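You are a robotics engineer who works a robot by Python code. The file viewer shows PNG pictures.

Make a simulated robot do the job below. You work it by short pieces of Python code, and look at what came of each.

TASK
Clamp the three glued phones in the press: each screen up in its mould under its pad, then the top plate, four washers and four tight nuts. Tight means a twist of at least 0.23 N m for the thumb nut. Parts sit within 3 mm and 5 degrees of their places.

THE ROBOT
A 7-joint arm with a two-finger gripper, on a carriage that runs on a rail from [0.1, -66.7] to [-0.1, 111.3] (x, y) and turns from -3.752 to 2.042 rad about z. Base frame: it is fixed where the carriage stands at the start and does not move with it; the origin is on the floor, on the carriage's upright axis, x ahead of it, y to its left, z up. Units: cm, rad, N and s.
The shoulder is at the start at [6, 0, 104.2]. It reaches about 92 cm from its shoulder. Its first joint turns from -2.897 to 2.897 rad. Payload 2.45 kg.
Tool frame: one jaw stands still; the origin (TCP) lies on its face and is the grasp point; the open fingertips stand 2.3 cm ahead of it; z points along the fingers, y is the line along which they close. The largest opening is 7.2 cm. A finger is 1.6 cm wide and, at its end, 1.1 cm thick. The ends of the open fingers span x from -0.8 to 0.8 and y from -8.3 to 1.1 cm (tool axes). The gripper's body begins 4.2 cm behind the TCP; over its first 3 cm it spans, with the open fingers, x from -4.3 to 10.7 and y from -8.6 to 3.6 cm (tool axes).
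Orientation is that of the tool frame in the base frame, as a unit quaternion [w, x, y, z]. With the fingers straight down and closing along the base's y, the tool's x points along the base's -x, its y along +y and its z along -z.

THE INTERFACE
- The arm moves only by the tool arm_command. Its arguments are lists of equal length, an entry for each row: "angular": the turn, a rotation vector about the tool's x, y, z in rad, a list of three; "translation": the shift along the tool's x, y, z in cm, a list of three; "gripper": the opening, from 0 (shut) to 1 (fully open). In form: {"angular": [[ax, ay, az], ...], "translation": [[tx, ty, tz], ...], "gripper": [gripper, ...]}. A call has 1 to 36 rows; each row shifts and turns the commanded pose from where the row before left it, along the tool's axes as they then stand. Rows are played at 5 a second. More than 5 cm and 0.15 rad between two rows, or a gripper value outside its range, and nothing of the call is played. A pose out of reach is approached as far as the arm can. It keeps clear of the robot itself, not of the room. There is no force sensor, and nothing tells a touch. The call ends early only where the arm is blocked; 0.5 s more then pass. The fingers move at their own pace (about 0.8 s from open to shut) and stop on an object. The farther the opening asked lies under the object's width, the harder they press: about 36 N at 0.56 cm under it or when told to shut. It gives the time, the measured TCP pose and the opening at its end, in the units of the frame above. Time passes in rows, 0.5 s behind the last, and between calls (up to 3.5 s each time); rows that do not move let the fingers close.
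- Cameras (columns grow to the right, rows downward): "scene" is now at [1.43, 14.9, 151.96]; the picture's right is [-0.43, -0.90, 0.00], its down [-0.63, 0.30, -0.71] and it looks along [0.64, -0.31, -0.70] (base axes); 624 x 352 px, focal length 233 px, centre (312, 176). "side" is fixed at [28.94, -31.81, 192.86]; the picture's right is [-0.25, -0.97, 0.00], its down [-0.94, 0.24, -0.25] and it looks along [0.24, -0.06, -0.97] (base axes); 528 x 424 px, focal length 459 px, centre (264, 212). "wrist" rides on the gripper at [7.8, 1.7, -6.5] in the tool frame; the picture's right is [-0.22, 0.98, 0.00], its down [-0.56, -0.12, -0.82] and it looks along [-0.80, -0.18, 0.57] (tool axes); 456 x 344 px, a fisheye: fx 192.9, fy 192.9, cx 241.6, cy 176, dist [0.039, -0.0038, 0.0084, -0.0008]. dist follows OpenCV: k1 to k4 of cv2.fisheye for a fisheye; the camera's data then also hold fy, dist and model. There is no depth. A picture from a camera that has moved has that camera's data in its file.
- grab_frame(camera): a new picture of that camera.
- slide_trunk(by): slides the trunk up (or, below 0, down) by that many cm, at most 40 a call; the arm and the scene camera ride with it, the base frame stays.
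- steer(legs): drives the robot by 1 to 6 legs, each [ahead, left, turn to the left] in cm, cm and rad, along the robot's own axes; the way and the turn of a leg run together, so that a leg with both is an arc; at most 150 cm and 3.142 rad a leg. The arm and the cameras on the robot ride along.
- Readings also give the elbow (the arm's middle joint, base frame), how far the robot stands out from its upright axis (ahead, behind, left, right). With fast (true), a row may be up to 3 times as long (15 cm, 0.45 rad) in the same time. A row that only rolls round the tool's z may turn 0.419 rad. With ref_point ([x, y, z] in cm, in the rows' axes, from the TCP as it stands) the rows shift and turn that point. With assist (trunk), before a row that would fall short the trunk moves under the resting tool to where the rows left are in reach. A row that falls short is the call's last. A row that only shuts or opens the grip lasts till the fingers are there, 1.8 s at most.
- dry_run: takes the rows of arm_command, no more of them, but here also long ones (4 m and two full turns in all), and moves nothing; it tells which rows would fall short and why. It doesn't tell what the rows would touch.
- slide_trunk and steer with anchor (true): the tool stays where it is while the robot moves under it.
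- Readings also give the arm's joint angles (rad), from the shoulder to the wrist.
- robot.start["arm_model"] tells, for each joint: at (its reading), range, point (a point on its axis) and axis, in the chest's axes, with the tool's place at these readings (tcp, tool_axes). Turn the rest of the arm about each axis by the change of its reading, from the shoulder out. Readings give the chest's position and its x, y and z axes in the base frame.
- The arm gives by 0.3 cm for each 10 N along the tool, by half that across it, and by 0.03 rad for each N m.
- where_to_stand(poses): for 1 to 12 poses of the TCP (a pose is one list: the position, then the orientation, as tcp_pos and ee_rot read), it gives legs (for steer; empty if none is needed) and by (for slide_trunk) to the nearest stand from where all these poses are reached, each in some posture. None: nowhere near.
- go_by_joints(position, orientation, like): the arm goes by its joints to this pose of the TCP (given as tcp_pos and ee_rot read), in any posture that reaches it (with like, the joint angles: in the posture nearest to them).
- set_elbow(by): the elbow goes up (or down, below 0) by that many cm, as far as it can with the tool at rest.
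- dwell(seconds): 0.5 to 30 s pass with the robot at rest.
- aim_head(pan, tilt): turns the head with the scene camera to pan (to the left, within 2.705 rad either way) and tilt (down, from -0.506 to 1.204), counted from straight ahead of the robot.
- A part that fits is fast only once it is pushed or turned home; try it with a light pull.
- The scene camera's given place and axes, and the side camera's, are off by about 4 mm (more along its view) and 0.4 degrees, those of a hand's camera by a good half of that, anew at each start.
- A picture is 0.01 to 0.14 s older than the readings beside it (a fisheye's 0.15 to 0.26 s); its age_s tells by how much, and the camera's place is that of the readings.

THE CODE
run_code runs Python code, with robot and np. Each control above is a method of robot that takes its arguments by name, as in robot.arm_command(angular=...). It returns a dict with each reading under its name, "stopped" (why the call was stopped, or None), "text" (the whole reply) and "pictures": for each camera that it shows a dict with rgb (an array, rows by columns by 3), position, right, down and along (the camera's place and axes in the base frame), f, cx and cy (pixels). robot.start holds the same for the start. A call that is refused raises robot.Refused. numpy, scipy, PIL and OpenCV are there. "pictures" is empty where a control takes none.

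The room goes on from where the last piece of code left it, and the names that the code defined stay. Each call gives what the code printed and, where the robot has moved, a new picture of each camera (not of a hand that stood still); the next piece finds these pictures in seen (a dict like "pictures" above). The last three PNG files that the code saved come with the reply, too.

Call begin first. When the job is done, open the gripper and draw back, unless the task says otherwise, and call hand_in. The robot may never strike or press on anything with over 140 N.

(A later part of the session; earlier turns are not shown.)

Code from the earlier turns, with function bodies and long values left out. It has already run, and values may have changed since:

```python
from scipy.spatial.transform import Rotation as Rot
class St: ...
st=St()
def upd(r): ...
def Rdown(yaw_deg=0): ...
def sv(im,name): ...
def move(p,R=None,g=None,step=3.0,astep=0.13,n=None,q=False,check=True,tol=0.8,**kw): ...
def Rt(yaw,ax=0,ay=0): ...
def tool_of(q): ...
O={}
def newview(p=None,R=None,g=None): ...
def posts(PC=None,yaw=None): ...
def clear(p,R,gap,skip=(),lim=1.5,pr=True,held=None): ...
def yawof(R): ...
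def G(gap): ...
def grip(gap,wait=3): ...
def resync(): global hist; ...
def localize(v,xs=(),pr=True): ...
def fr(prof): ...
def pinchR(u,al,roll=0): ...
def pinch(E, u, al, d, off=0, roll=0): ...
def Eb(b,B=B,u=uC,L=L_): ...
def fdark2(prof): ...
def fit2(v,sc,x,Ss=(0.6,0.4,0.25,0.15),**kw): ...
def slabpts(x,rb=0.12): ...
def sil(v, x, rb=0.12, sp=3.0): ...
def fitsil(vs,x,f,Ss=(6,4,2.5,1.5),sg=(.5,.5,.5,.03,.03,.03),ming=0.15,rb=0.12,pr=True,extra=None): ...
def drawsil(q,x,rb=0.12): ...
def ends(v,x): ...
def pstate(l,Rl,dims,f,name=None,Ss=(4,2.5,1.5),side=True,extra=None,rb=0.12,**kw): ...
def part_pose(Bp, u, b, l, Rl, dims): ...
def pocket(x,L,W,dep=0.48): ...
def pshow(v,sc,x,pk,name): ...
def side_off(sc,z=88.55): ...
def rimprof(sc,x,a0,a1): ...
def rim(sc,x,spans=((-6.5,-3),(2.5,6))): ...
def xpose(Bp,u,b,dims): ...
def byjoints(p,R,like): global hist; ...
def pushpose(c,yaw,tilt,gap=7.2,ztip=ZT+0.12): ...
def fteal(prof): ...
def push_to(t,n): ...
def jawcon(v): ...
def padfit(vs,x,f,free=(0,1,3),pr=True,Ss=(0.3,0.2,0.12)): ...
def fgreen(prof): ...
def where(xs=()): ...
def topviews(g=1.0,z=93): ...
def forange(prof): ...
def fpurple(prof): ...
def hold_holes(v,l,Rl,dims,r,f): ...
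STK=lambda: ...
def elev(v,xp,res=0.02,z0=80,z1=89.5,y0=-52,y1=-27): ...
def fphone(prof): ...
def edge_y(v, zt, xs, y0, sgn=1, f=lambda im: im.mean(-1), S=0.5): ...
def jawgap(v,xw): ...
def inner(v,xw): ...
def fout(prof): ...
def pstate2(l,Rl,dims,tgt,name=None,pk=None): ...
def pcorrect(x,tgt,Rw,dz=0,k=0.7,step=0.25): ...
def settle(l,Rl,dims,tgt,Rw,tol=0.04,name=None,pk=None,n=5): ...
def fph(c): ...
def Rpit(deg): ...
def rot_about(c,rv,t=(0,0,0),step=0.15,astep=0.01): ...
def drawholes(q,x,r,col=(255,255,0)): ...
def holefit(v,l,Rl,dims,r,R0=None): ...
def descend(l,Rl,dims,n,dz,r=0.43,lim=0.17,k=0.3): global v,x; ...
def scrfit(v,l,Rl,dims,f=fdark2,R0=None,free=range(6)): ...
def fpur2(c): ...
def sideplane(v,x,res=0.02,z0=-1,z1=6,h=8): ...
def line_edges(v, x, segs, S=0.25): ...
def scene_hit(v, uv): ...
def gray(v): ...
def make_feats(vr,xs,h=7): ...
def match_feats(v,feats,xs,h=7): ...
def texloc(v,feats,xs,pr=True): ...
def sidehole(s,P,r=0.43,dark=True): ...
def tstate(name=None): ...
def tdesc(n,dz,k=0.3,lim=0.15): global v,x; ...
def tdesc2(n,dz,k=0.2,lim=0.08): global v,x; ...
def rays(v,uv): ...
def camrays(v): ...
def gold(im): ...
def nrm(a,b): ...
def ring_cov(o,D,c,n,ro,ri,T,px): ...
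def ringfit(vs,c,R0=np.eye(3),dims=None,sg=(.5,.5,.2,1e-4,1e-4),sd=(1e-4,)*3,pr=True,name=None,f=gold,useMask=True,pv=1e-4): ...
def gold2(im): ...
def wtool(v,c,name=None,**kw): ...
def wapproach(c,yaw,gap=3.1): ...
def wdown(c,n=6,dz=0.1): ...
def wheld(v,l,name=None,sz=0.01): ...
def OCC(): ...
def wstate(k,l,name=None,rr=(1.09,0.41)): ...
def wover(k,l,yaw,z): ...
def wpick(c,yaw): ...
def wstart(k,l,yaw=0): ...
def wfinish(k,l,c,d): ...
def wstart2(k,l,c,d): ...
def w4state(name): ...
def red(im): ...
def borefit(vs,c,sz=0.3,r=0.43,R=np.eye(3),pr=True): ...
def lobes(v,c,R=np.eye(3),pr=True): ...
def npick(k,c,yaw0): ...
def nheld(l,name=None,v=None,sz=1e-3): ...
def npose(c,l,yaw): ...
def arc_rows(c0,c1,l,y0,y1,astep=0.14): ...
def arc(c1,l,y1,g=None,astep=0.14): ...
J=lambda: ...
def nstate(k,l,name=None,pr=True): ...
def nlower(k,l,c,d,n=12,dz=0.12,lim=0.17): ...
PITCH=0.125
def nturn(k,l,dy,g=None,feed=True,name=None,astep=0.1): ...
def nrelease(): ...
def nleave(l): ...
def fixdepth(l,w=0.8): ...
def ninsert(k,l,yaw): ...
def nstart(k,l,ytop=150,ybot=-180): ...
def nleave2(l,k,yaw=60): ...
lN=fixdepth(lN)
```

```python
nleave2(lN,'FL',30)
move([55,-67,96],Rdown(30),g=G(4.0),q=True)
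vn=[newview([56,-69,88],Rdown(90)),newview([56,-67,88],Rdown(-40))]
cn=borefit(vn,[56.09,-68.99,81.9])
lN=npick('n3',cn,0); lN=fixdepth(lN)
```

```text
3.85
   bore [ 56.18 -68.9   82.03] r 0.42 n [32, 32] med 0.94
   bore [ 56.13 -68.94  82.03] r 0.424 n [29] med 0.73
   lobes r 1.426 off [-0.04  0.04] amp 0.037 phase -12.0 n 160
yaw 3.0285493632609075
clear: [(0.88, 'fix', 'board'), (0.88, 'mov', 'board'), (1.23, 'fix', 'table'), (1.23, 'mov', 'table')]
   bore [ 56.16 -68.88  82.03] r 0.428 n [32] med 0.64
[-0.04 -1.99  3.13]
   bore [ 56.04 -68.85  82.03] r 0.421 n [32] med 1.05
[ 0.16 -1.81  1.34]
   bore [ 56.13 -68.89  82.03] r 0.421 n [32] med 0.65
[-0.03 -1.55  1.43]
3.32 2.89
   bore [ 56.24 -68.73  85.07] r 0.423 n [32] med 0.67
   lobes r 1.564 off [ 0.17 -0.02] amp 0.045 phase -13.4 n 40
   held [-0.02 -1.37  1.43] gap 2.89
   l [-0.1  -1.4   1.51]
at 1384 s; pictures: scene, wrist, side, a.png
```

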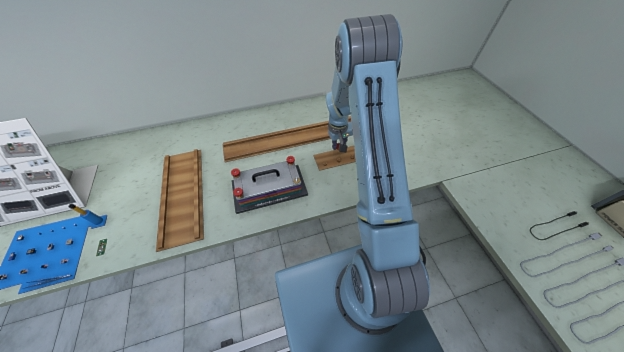

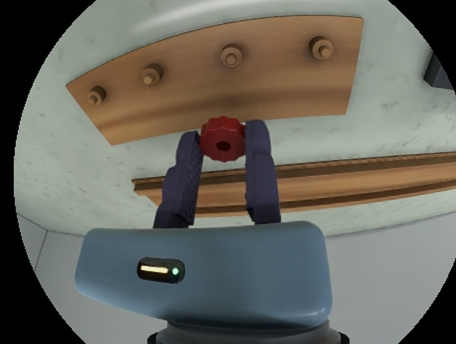

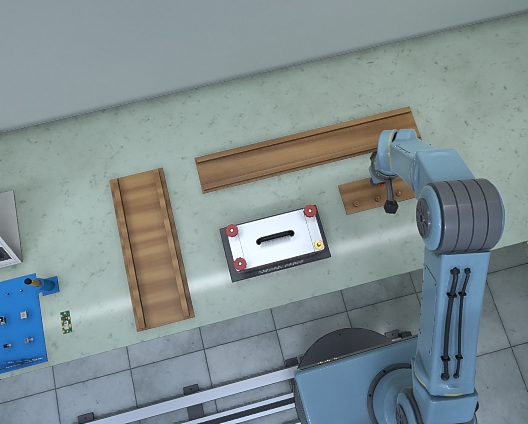

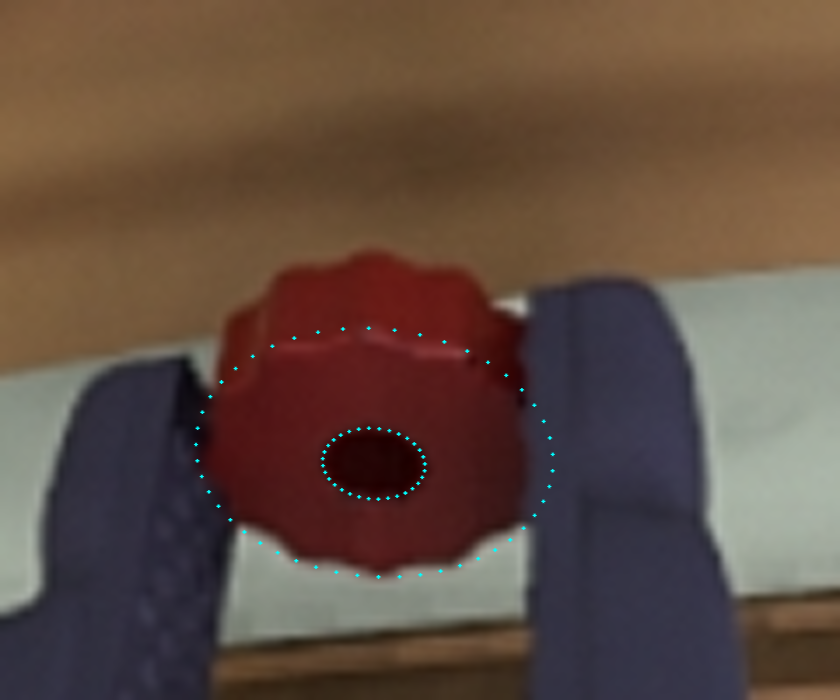

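```python
O.pop('n3')
v,c,d=ninsert('NR',lN,30)
```

```text
loc nut-post [-0.    0.12] top z 93.07 act-cmd [-0.    0.12  0.27] dyaw 0.19 tilt [0. 0.] gap 2.88
   loc nut-post [ 0.04 -0.01] top z 90.43 act-cmd [0.03 0.1  0.2 ] dyaw 0.2 tilt [ 0.01 -0.  ] gap 2.88
   loc nut-post [0.06 0.07] top z 90.29 act-cmd [0.07 0.18 0.24] dyaw 0.18 tilt [0. 0.] gap 2.88
   loc nut-post [0.03 0.08] top z 90.12 act-cmd [0.05 0.21 0.24] dyaw 0.21 tilt [0. 0.] gap 2.88
   loc nut-post [-0.   -0.02] top z 89.99 act-cmd [0.03 0.13 0.3 ] dyaw 0.21 tilt [0. 0.] gap 2.88
   loc nut-post [-0.03 -0.03] top z 89.82 act-cmd [0.   0.12 0.31] dyaw 0.18 tilt [0. 0.] gap 2.88
   loc nut-post [-0.02 -0.02] top z 89.6 act-cmd [0.01 0.12 0.26] dyaw 0.19 tilt [0. 0.] gap 2.88
   loc nut-post [-0.05  0.04] top z 89.42 act-cmd [-0.03  0.17  0.26] dyaw 0.25 tilt [ 0. -0.] gap 2.88
   loc nut-post [-0.05  0.03] top z 89.21 act-cmd [-0.05  0.17  0.24] dyaw 0.19 tilt [0. 0.] gap 2.88
   bore [ 43.93 -48.99  89.21] r 0.427 n [32] med 1.09
   lobes r 1.457 off [0.05 0.01] amp 0.057 phase 15.0 n 57
   held [-0.12 -1.41  1.51] gap 2.88
at 1398 s; pictures: scene, wrist, side, a.png, b.png
```

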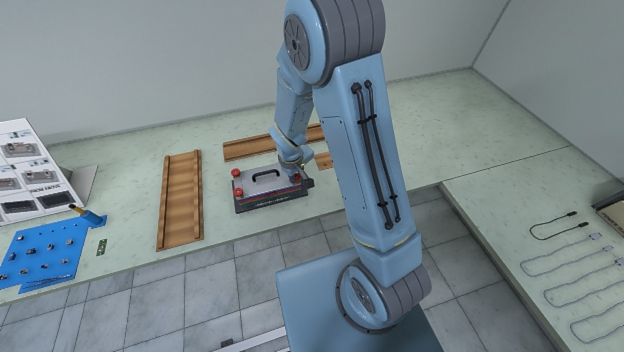

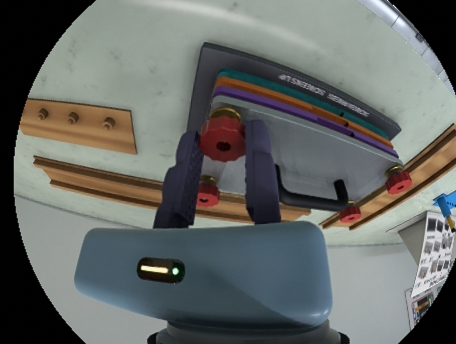

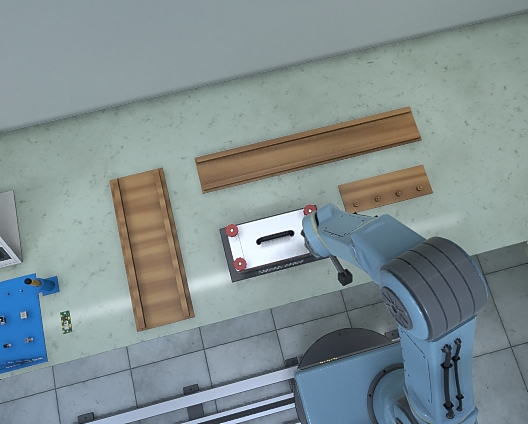

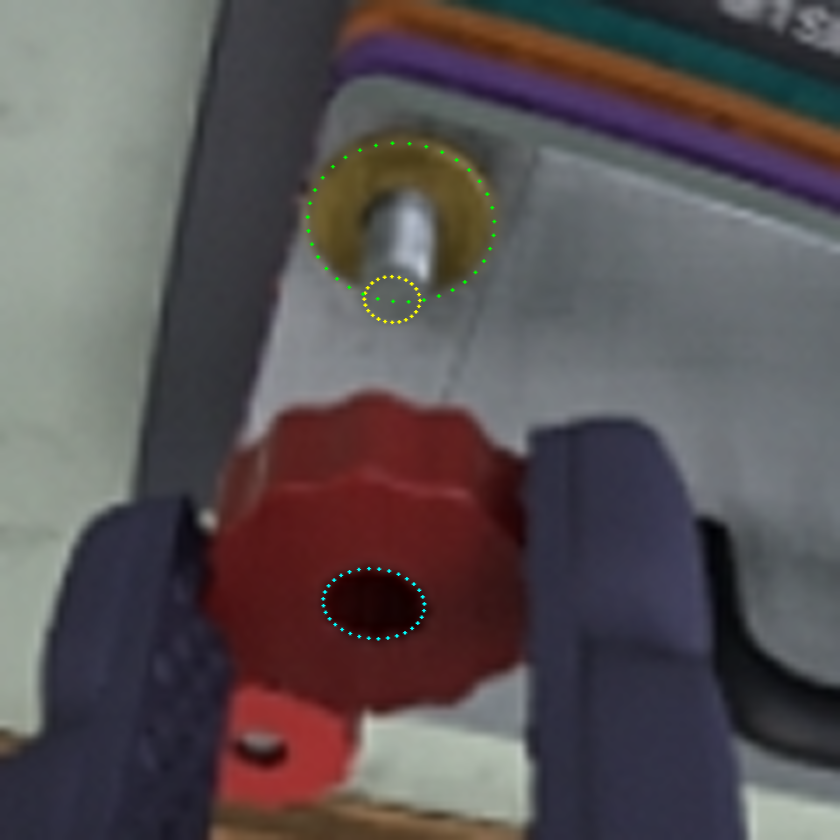

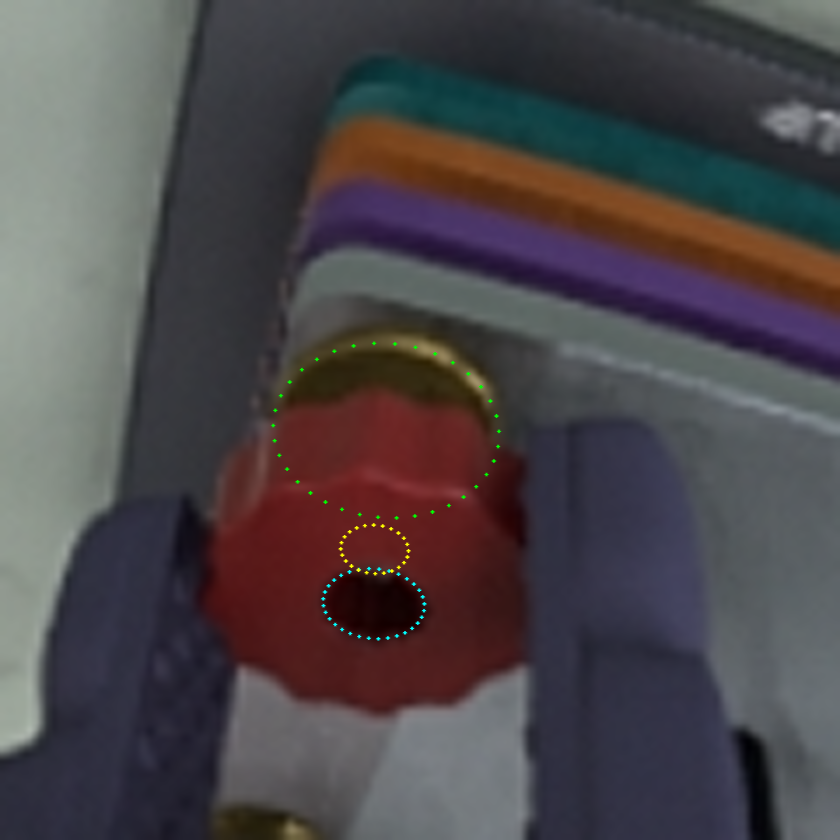

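```python
nstart('NR',lN)
```

```text
loc nut-post [-0.02 -0.05] top z 89.22 act-cmd [-0.02  0.1   0.24] dyaw 0.14 tilt [ 0.01 -0.  ] gap 2.88
   loc nut-post [0.03 0.02] top z 89.18 act-cmd [0.03 0.16 0.21] dyaw -0.07 tilt [-0.  0.] gap 2.88
   loc nut-post [0.04 0.04] top z 89.26 act-cmd [0.05 0.18 0.29] dyaw -0.01 tilt [0. 0.] gap 2.82
   loc nut-post [0.05 0.03] top z 89.17 act-cmd [0.05 0.18 0.29] dyaw -0.02 tilt [0. 0.] gap 2.82
   loc nut-post [-0.02  0.06] top z 89.04 act-cmd [-0.02  0.2   0.27] dyaw -0.08 tilt [-0.  0.] gap 2.82
   loc nut-post [-0.02  0.03] top z 88.97 act-cmd [-0.02  0.17  0.3 ] dyaw -0.02 tilt [0. 0.] gap 2.88
   loc nut-post [-0.02  0.02] top z 88.89 act-cmd [-0.02  0.17  0.31] dyaw -0.05 tilt [-0.  0.] gap 2.84
   loc nut-post [-0.02  0.02] top z 88.89 act-cmd [-0.02  0.16  0.42] dyaw -0.06 tilt [-0.  0.] gap 2.84
   loc nut-post [-0.02  0.03] top z 88.88 act-cmd [-0.01  0.17  0.51] dyaw -0.08 tilt [-0.  0.] gap 2.84
contact
zfree 0.28368435893348476
yaw 95.0   loc nut-post [0.01 0.03] top z 88.85 act-cmd [0.02 0.17 0.5 ] dyaw -0.06 tilt [0. 0.] gap 2.84
yaw 40.0   loc nut-post [0.05 0.05] top z 88.8 act-cmd [0.05 0.19 0.47] dyaw 0.02 tilt [ 0. -0.] gap 2.84
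yaw -15.0   loc nut-post [0.02 0.04] top z 88.89 act-cmd [0.03 0.18 0.58] dyaw 0.34 tilt [-0. -0.] gap 2.84
yaw -70.0   loc nut-post [ 0.04 -0.03] top z 88.85 act-cmd [0.04 0.12 0.56] dyaw 0.06 tilt [0. 0.] gap 2.82
yaw -125.0   raw nut-post [ 0.11 -0.09] top z 88.83 act-cmd [0.11 0.05 0.56] dyaw 0.05 tilt [ 0. -0.] gap 2.82
yaw -180.0   loc nut-post [-0.03  0.02] top z 88.81 act-cmd [-0.03  0.17  0.55] dyaw 0.21 tilt [0. 0.] gap 2.82
pull
   loc nut-post [-0.03  0.02] top z 88.82 act-cmd [-0.03  0.16  0.09] dyaw 0.18 tilt [0. 0.] gap 2.82
   loc nut-post [-0.03  0.01] top z 88.82 act-cmd [-0.03  0.16  0.29] dyaw 0.2 tilt [0. 0.] gap 2.82
   bore [ 43.94 -48.99  88.82] r 0.447 n [30] med 0.75
   lobes r 1.529 off [ 0.13 -0.04] amp 0.034 phase -12.0 n 39
   held [-0.1  -1.43  1.51] gap 2.82
[-0.91, 0.77, -0.98, 2.25, 0.86, 0.83, 2.08]
at 1428 s; pictures: scene, wrist, side, a.png, b.png
```

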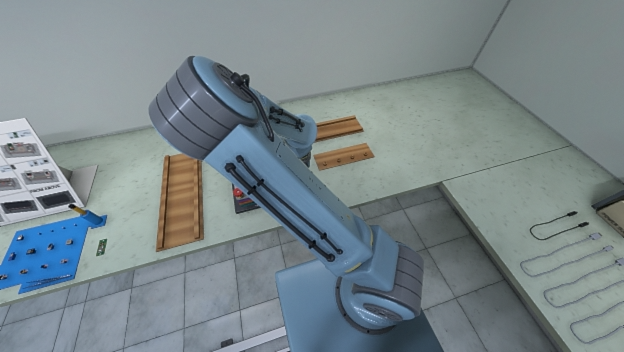

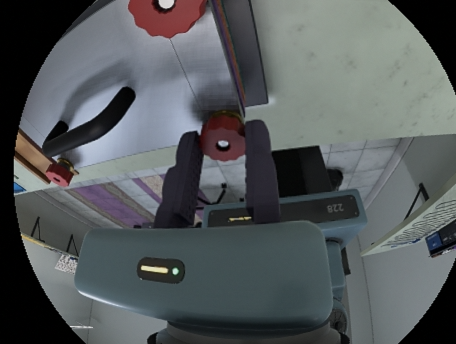

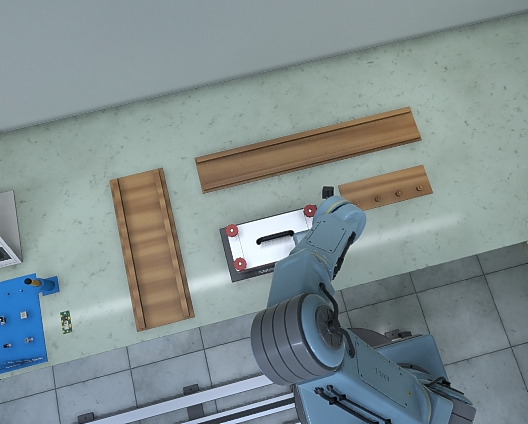

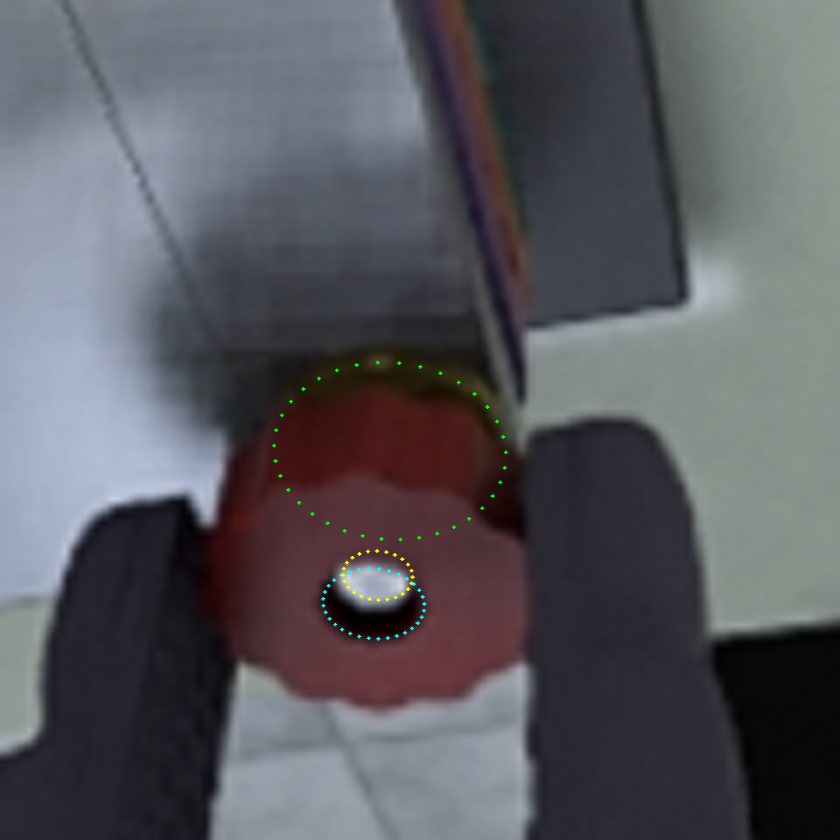

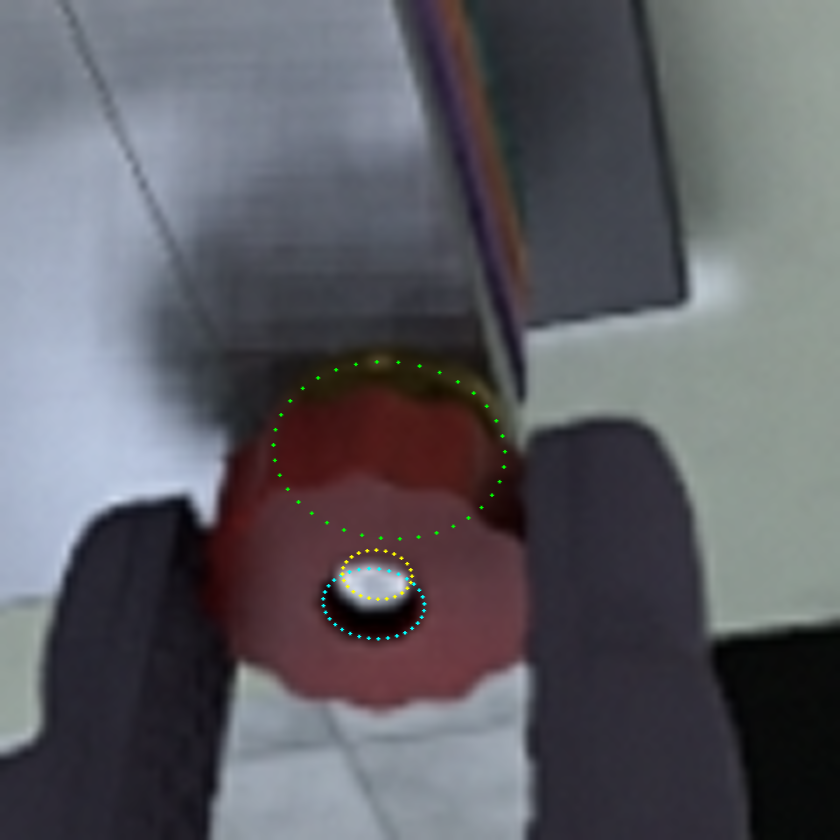

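```python
nleave2(lN,'NR',0)
move([40,-33,99],Rdown(0),g=1.0,q=True)
pv_,Rv_=np.array([39.0,-36,86.0]),Rt(0,0,-32); clear(pv_,Rv_,7.2,lim=2.5)
move([38,-36,95],Rdown(0),q=True)
vf=newview(pv_,Rv_); print(vf['position'])
try: vf=localize(vf,OCC())
except Exception as e: print('raw')
sv(elev(vf,43.97,res=0.01,z0=85,z1=90,y0=-35,y1=-25),'a.png')
sv(elev(vf,43.97,z1=91),'b.png')
move([38,-36,96],Rdown(0),q=True)
```

```text
3.85
clear: [(1.76, 'fix', 'mP'), (1.76, 'mov', 'mP'), (1.91, 'fix', 'mO'), (1.91, 'mov', 'mO'), (2.24, 'fix', 'top'), (2.24, 'mov', 'top')]
[ 29.07 -34.23  87.81]
   loc shift [ 0.07  0.   -0.09] [0.   0.01 0.03]
at 1442 s; pictures: scene, wrist, side, a.png, b.png
```

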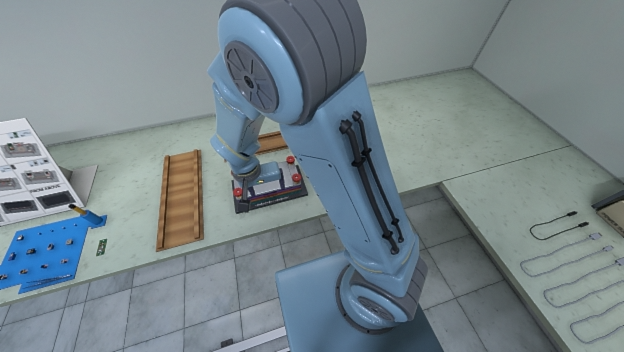

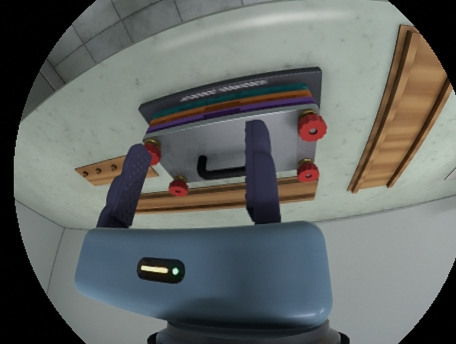

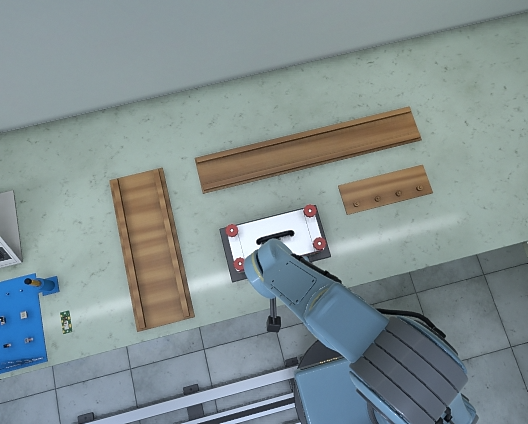

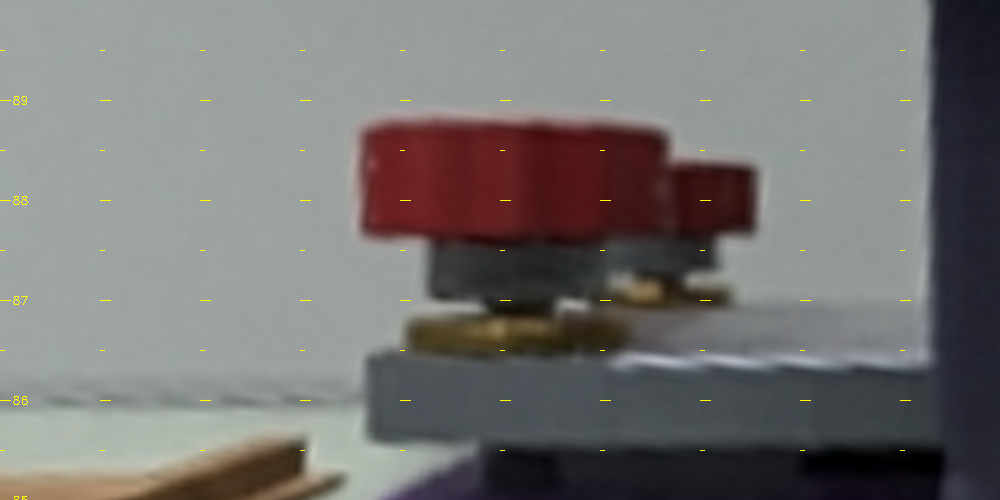

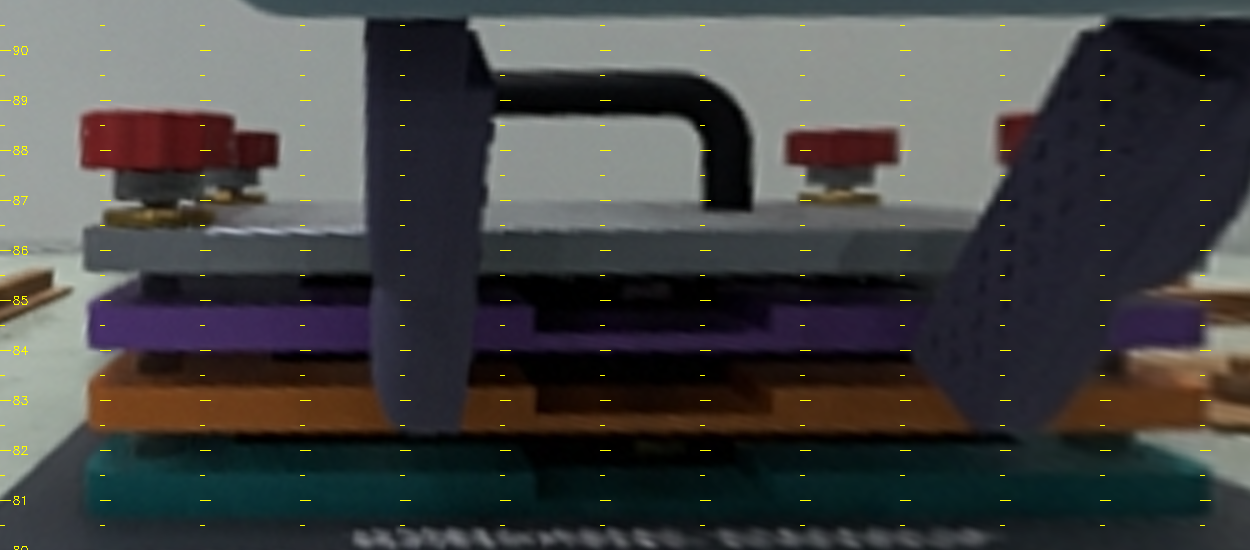

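```python
L0=np.array([0,-1.41,1.45]); LO=np.array([0,-1.86,1.45])
NZ={'FR':88.76,'NL':88.74,'FL':88.74,'NR':88.78}; TURN={k:330.0 for k in NZ}
def goyaw(c,l,yaw):
    # travel above the handle, turning the long way the wrist allows
    if abs((yawof(st.cR)-st.yaw+180)%360-180)>0.5: st.yaw=yawof(st.cR)
    if abs(yaw-st.yaw)>1e-3: arc(c,l,yaw)
    else: move(npose(c,l,yaw)[0],q=True)
def nopen_at(k,yaw0):
    if st.cp[2]<94: move(np.r_[st.cp[:2],95],q=True)
    if abs(st.grip-G(3.9))>1e-3: grip(3.9,2)
    st.yaw=st.yaw if abs((yawof(st.cR)-st.yaw+180)%360-180)<0.5 else yawof(st.cR)
    c=np.r_[posts()[k],93.5]; move(npose(c,LO,st.yaw)[0],q=True); goyaw(c,LO,yaw0)
    move(st.cp+[0,0,-2.5],step=1.3,q=True)
    v,c,d=nstate(k,LO,pr=False); move(st.cp+np.r_[-d,NZ[k]-c[2]+0.0],step=0.6,q=True)
def ngrab(k,gap=2.3):
    v,c,d=nstate(k,LO,pr=False); ph=lobes(v,np.r_[posts()[k],NZ[k]])
    ya=yawof(tool_of(v)[1]); dy=(ph+15-90-ya+15)%30-15
    arc(st.cp+st.cR@LO+np.r_[-d*0.7,(NZ[k]-c[2])*0.7],LO,st.yaw+dy+1e-3)
    v,c,d=nstate(k,LO); free=c-(st.cp+st.cR@LO)
    move(npose(np.r_[posts()[k],NZ[k]]-free,L0,st.yaw)[0],step=0.2,q=True)
    grip(3.3,2); print('gap',grip(gap,3)); v,c,d=nstate(k,L0); return v
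def nstroke(k,total,step=55,lim=0.7,name='a.png'):
    done=0
    while done<total-1e-6:
        s=min(step,total-done); v,c,d=nturn(k,L0,-s,name=name); done+=s; TURN[k]+=s; NZ[k]-=PITCH*s/360
        if (yawof(tool_of(v)[1])-st.yaw+180)%360-180>lim or v['gap']>2.95: print('stiff'); return False
    return True
st.yaw=0
nopen_at('NR',150); v=ngrab('NR'); nstroke('NR',330); nheld(L0,v=nstate('NR',L0,pr=False)[0]); print(TURN,J())
```

```text
lobes r 1.483 off [ 0.06 -0.04] amp 0.035 phase -12.7 n 71
   loc nut-post [ 0.04 -0.04] top z 88.74 act-cmd [0.04 0.1  0.29] dyaw -0.15 tilt [-0.  0.] gap 3.83
gap 2.85
   loc nut-post [-0.01  0.02] top z 88.75 act-cmd [0.03 0.13 0.27] dyaw -0.1 tilt [-0.  0.] gap 2.85
yaw 97.5   loc nut-post [0.01 0.03] top z 88.71 act-cmd [0.06 0.13 0.25] dyaw -0.01 tilt [0.   0.01] gap 2.85
yaw 42.5   loc nut-post [0.05 0.05] top z 88.71 act-cmd [0.09 0.15 0.26] dyaw -0.3 tilt [0.01 0.01] gap 2.85
yaw -12.5   loc nut-post [ 0.07 -0.02] top z 88.64 act-cmd [0.11 0.09 0.21] dyaw 0.28 tilt [0. 0.] gap 2.85
yaw -67.5   loc nut-post [ 0.05 -0.01] top z 88.81 act-cmd [0.1  0.09 0.4 ] dyaw 0.3 tilt [ 0. -0.] gap 2.85
yaw -122.5   raw nut-post [0.03 0.01] top z 88.66 act-cmd [0.07 0.11 0.27] dyaw -0.09 tilt [-0. -0.] gap 2.85
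yaw -177.5   loc nut-post [-0.03  0.03] top z 88.64 act-cmd [0.01 0.14 0.27] dyaw 0.04 tilt [-0.    0.01] gap 2.85
   bore [ 43.85 -48.94  88.64] r 0.375 n [22] med 1.04
   lobes r 1.503 off [ 0.17 -0.1 ] amp 0.036 phase -11.6 n 42
   held [-0.08 -1.47  1.45] gap 2.85
{'FR': 330.0, 'NL': 330.0, 'FL': 330.0, 'NR': 660.0} [-0.96, 0.84, -1.07, 2.25, 0.9, 0.93, 1.95]
at 1473 s; pictures: scene, wrist, side, a.png
```

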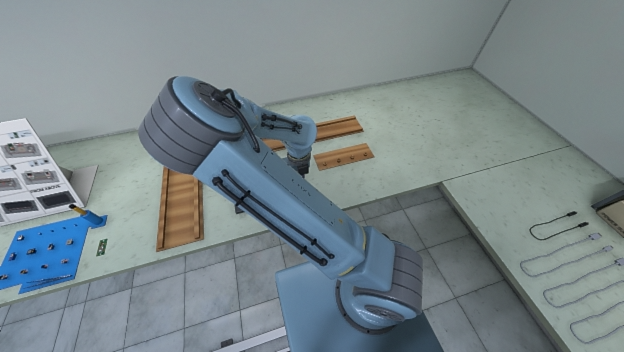

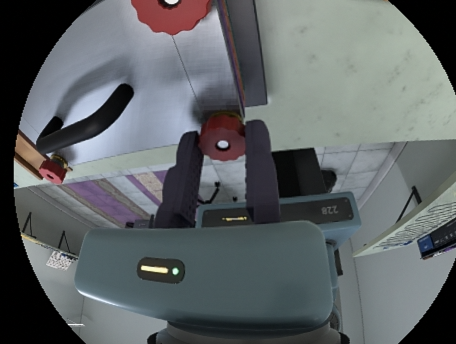

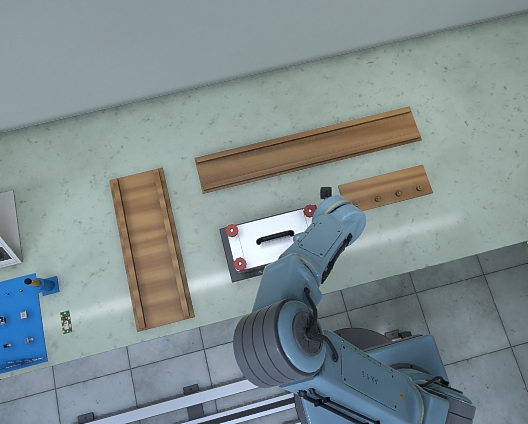

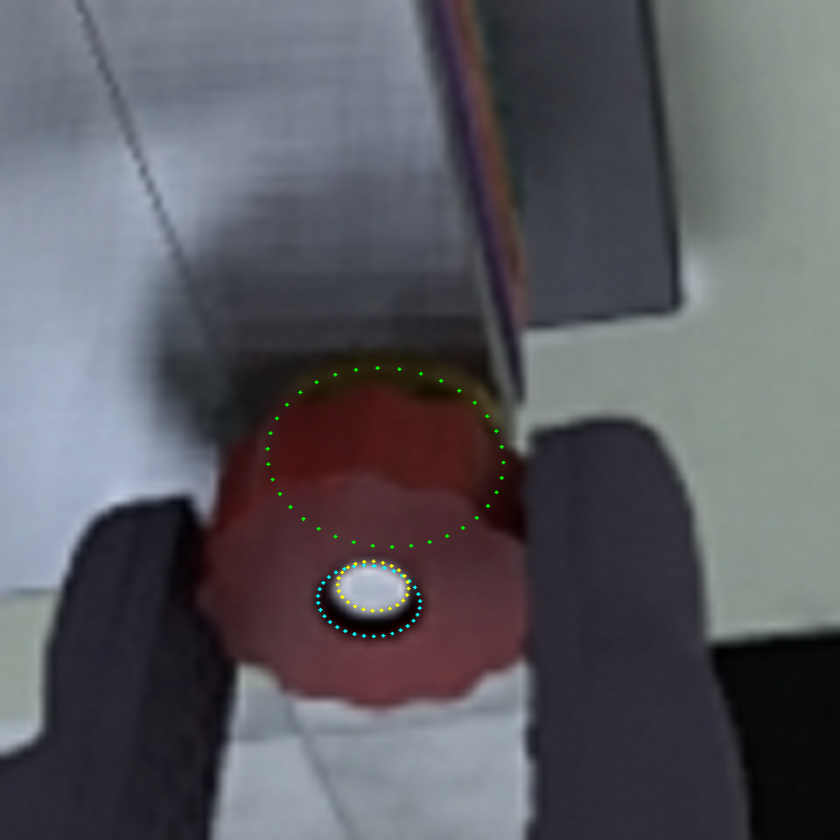

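```python
print({k:st.r[k] for k in st.r if 'elbow' in k})
def nup(yaw=None):
    nrelease(); move(st.cp+[0,0,5],step=1.2,q=True)
    if yaw is not None: arc(st.cp+st.cR@LO,LO,yaw)
nup(0)
nopen_at('FL',150); v=ngrab('FL'); nstroke('FL',330); print(TURN,J(),{k:st.r[k] for k in st.r if 'elbow' in k})
```

```text
{'elbow': [26.25, -33.37, 129.73]}
3.89
   lobes r 1.481 off [ 0.03 -0.07] amp 0.034 phase -14.7 n 75
   loc nut-post [-0.01 -0.02] top z 88.75 act-cmd [-0.01  0.11  0.5 ] dyaw -0.3 tilt [0. 0.] gap 3.89
gap 2.85
   loc nut-post [-0.    0.01] top z 88.74 act-cmd [-0.01  0.12  0.5 ] dyaw 0.2 tilt [-0.  0.] gap 2.85
yaw 95.2   raw nut-post [ 0.02 -0.14] top z 88.77 act-cmd [ 0.01 -0.03  0.55] dyaw -0.42 tilt [0. 0.] gap 2.85
yaw 40.2   raw nut-post [ 0.01 -0.04] top z 88.68 act-cmd [0.01 0.07 0.48] dyaw -0.27 tilt [0.   0.01] gap 2.85
yaw -14.8   loc nut-post [-0.02  0.03] top z 88.69 act-cmd [-0.03  0.13  0.5 ] dyaw -0.07 tilt [0.01 0.  ] gap 2.85
yaw -69.8   loc nut-post [-0.04  0.04] top z 88.67 act-cmd [-0.05  0.15  0.5 ] dyaw -0.09 tilt [0. 0.] gap 2.85
yaw -124.8   loc nut-post [-0.04  0.04] top z 88.66 act-cmd [-0.05  0.15  0.52] dyaw 0.04 tilt [ 0.01 -0.  ] gap 2.85
yaw -179.8   loc nut-post [0.01 0.01] top z 88.64 act-cmd [0.   0.12 0.51] dyaw 0.17 tilt [0. 0.] gap 2.85
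{'FR': 330.0, 'NL': 330.0, 'FL': 660.0, 'NR': 660.0} [-1.18, 1.11, -1.15, 1.75, 0.77, 1.32, 2.4] {'elbow': [22.86, -24.49, 120.88]}
at 1512 s; pictures: scene, wrist, side, a.png
```

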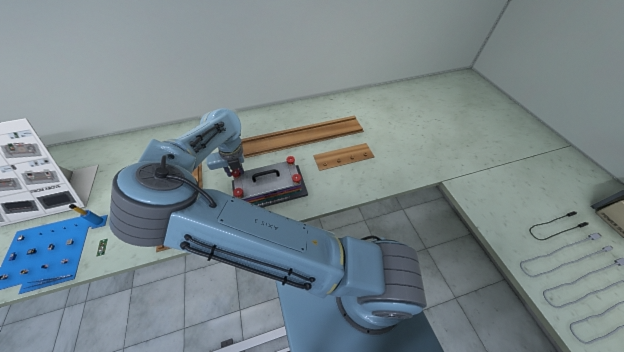

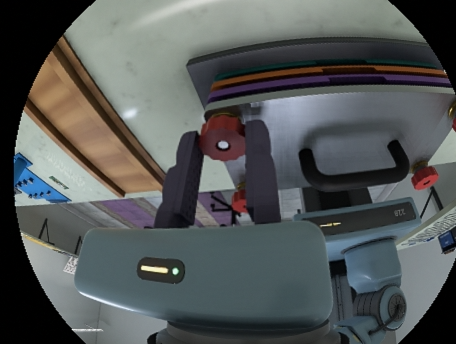

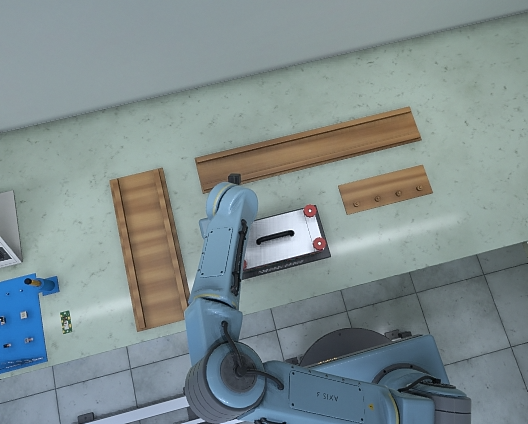

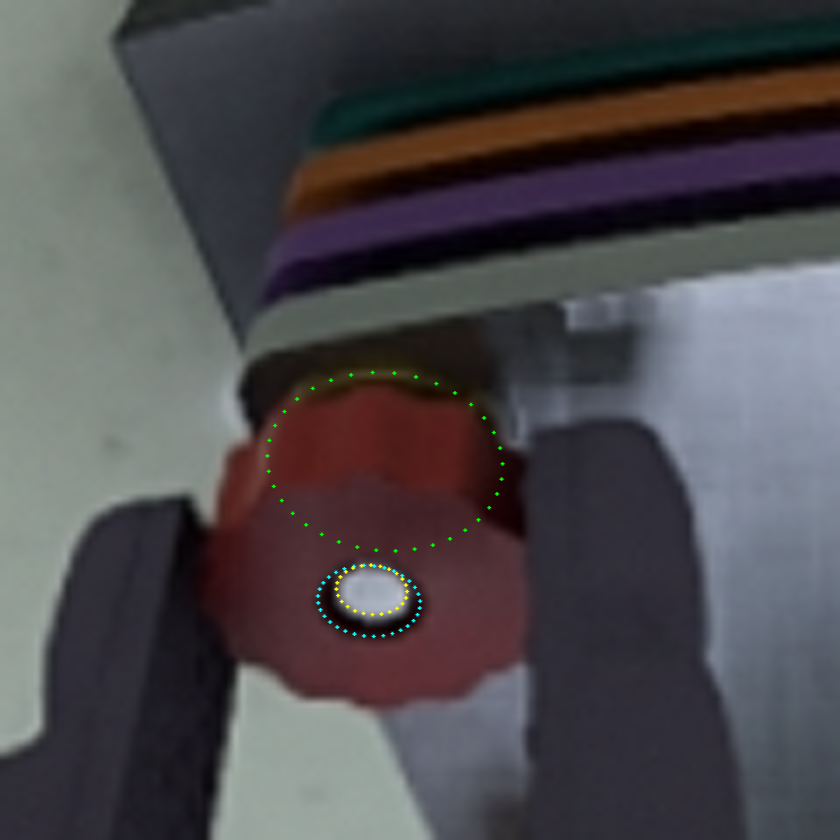

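```python
nup(0); move(st.cp+[0,0,2],q=True); print(J(),st.r['elbow'])
upd(robot.set_elbow(by=12)); resync(); print(J(),st.r['elbow'])
def relevel():
    move(st.cp+[0,0,0.01],Rdown(round(yawof(st.cR))),q=True); st.yaw=yawof(st.cR)
    v=newview(); p,R=tool_of(v); print('free offset',(p-st.cp).round(2),Rot.from_matrix(R@st.cR.T).as_rotvec().round(4))
relevel()
nopen_at('NL',150); v=ngrab('NL'); nstroke('NL',330); print(TURN,J(),st.r['elbow'])
```

```text
3.9
[-0.78, 0.68, -0.34, 1.64, 0.0, 1.02, 0.07] [26.84, -38.92, 133.31]
[-0.65, 0.66, -0.14, 1.64, -0.14, 1.0, 0.2] [28.55, -41.04, 133.8]
free offset [ 0.01 -0.05  0.05] [ 0. -0. -0.]
   lobes r 1.445 off [0.03 0.06] amp 0.04 phase 14.3 n 85
   raw nut-post [0.01 0.02] top z 88.71 act-cmd [ 0.21  0.04 -0.02] dyaw -0.01 tilt [ 0. -0.] gap 3.9
gap 2.84
   raw nut-post [ 0.02 -0.09] top z 88.72 act-cmd [ 0.23 -0.05 -0.03] dyaw 0.07 tilt [ 0. -0.] gap 2.84
yaw 94.2   loc nut-post [ 0.01 -0.02] top z 88.7 act-cmd [ 0.21  0.02 -0.04] dyaw 0.19 tilt [ 0. -0.] gap 2.84
yaw 39.2   loc nut-post [-0.01  0.01] top z 88.59 act-cmd [ 0.2   0.06 -0.12] dyaw -0.23 tilt [ 0. -0.] gap 2.84
yaw -15.8   loc nut-post [-0.05  0.03] top z 88.63 act-cmd [ 0.16  0.07 -0.07] dyaw -0.07 tilt [ 0. -0.] gap 2.84
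yaw -70.8   loc nut-post [-0.02  0.04] top z 88.62 act-cmd [ 0.19  0.08 -0.06] dyaw 0.09 tilt [0. 0.] gap 2.84
yaw -125.8   loc nut-post [0.03 0.04] top z 88.68 act-cmd [0.24 0.08 0.02] dyaw 0.02 tilt [0.01 0.  ] gap 2.84
yaw -180.8   raw nut-post [ 0.05 -0.02] top z 88.52 act-cmd [ 0.25  0.02 -0.12] dyaw -0.01 tilt [ 0. -0.] gap 2.84
{'FR': 330.0, 'NL': 660.0, 'FL': 660.0, 'NR': 660.0} [-1.29, 0.92, -1.03, 2.01, 0.8, 1.04, 2.53] [17.92, -26.18, 127.02]
at 1554 s; pictures: scene, wrist, side, a.png
```

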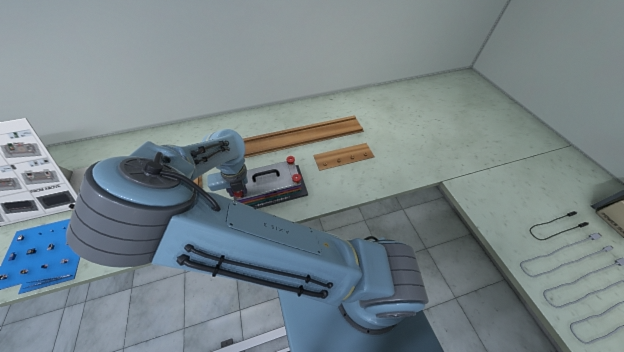

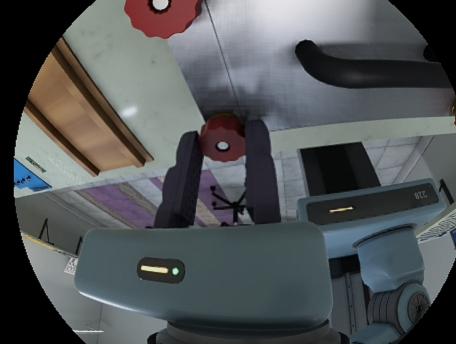

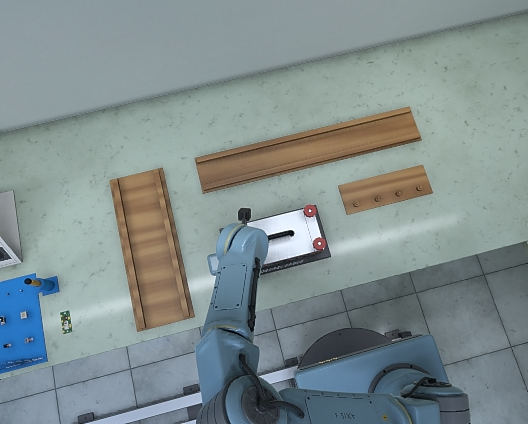

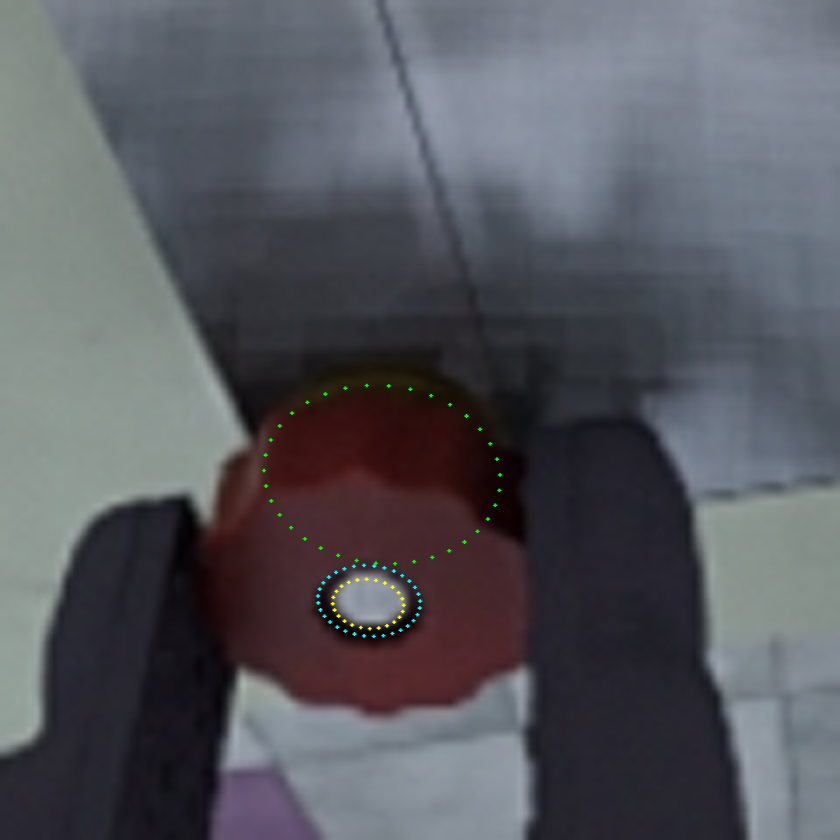

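```python
nup(0)
nopen_at('FR',150); v=ngrab('FR'); nstroke('FR',330); print(TURN,J(),st.r['elbow'])
```

```text
3.83
   lobes r 1.501 off [0.05 0.01] amp 0.035 phase -13.7 n 73
   loc nut-post [ 0.1  -0.04] top z 88.78 act-cmd [ 0.24 -0.24  0.06] dyaw -0.08 tilt [ 0. -0.] gap 3.83
gap 2.81
   loc nut-post [-0.05  0.04] top z 88.72 act-cmd [ 0.18 -0.2   0.03] dyaw -0.05 tilt [ 0. -0.] gap 2.81
yaw 96.3   loc nut-post [0.01 0.08] top z 88.67 act-cmd [ 0.24 -0.16 -0.01] dyaw -0.18 tilt [ 0. -0.] gap 2.81
yaw 41.3   loc nut-post [0.07 0.06] top z 88.67 act-cmd [ 0.3  -0.18  0.01] dyaw 0.09 tilt [ 0.   -0.01] gap 2.81
yaw -13.7   raw nut-post [0.02 0.03] top z 88.73 act-cmd [ 0.26 -0.21  0.09] dyaw 0.0 tilt [-0.   -0.01] gap 2.81
yaw -68.7   loc nut-post [ 0.01 -0.03] top z 88.66 act-cmd [ 0.25 -0.27  0.03] dyaw 0.29 tilt [-0.  0.] gap 2.81
yaw -123.7   loc nut-post [-0.04 -0.04] top z 88.66 act-cmd [ 0.19 -0.28  0.06] dyaw -0.06 tilt [ 0. -0.] gap 2.81
yaw -178.7   loc nut-post [-0.07  0.04] top z 88.61 act-cmd [ 0.17 -0.2   0.03] dyaw 0.14 tilt [ 0. -0.] gap 2.81
{'FR': 660.0, 'NL': 660.0, 'FL': 660.0, 'NR': 660.0} [-0.87, 0.96, -1.08, 1.99, 0.81, 1.1, 2.02] [30.51, -33.48, 126.12]
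at 1592 s; pictures: scene, wrist, side, a.png
```

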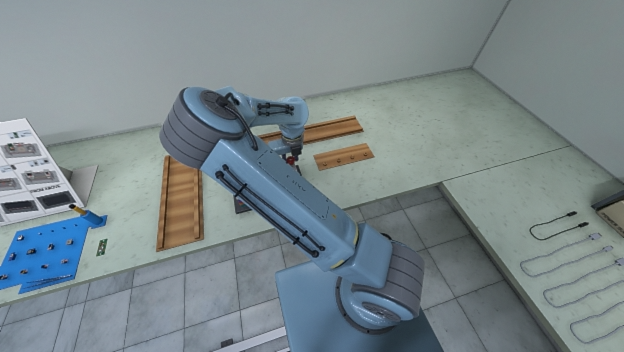

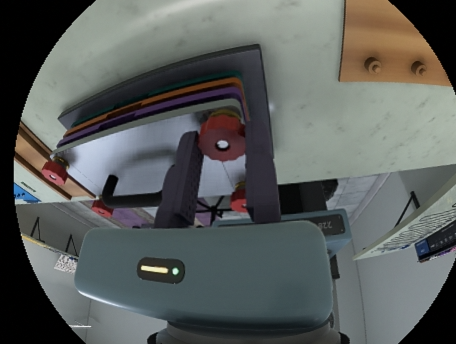

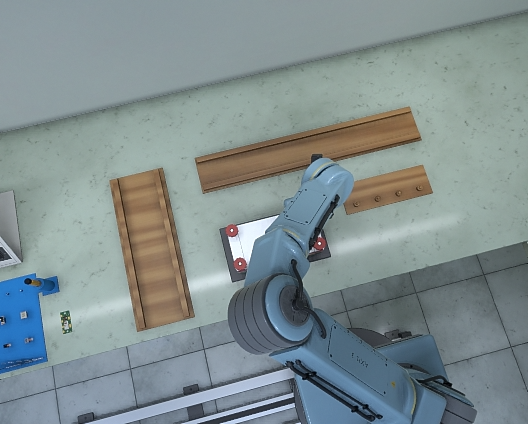

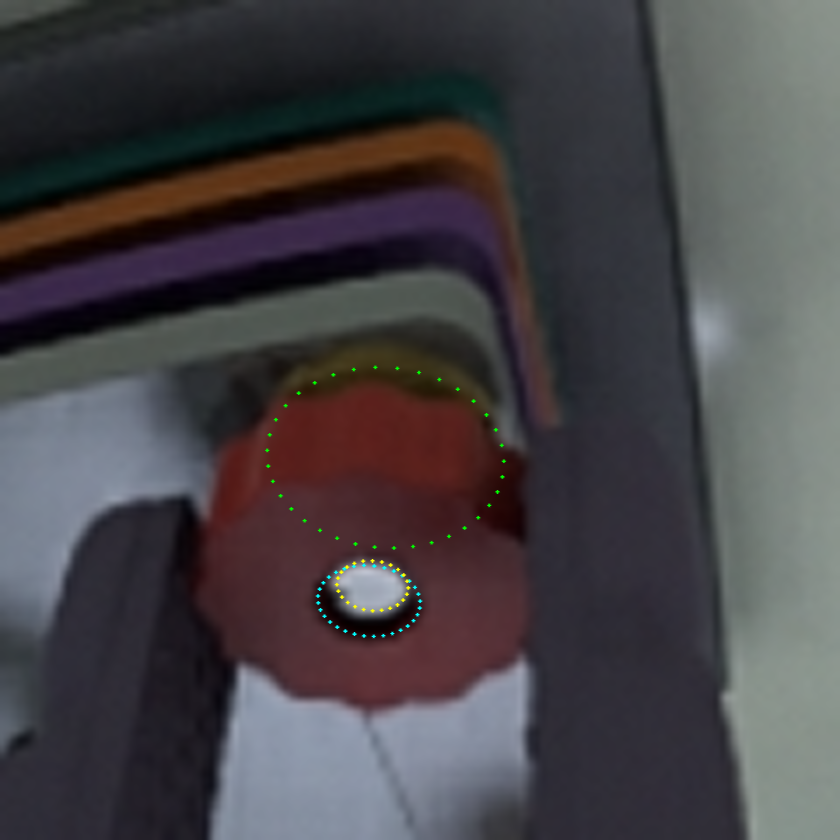

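```python
nup(0)
def frontlook(y,names,z=85.2):
    pv_,Rv_=np.array([39.0,y,z]),Rt(0,0,-32); o=clear(pv_,Rv_,7.2,lim=2.5,pr=False); assert not o or o[0][0]>0.8,o
    move([38,y,96],Rdown(0),g=1.0,q=True); vf=newview(pv_,Rv_)
    try: vf=localize(vf,OCC(),pr=False)
    except Exception as e: print('raw')
    move([38,y,96],Rdown(0),q=True); st.yaw=0
    return vf,[elev(vf,posts()[k][0],res=0.01,z0=85.5,z1=89.3,y0=posts()[k][1]-2.5,y1=posts()[k][1]+2.5) for k in names]
move(np.r_[st.cp[:2],97],q=True)
vf1,ims=frontlook(-37.5,['NL','FL','FR','NR'])
sv(np.vstack([np.hstack(ims[:2]),np.hstack(ims[2:])]),'a.png'); print(vf1['position'])
```

```text
3.86
[ 29.2  -36.3   86.37]
at 1606 s; pictures: scene, wrist, side, a.png
```

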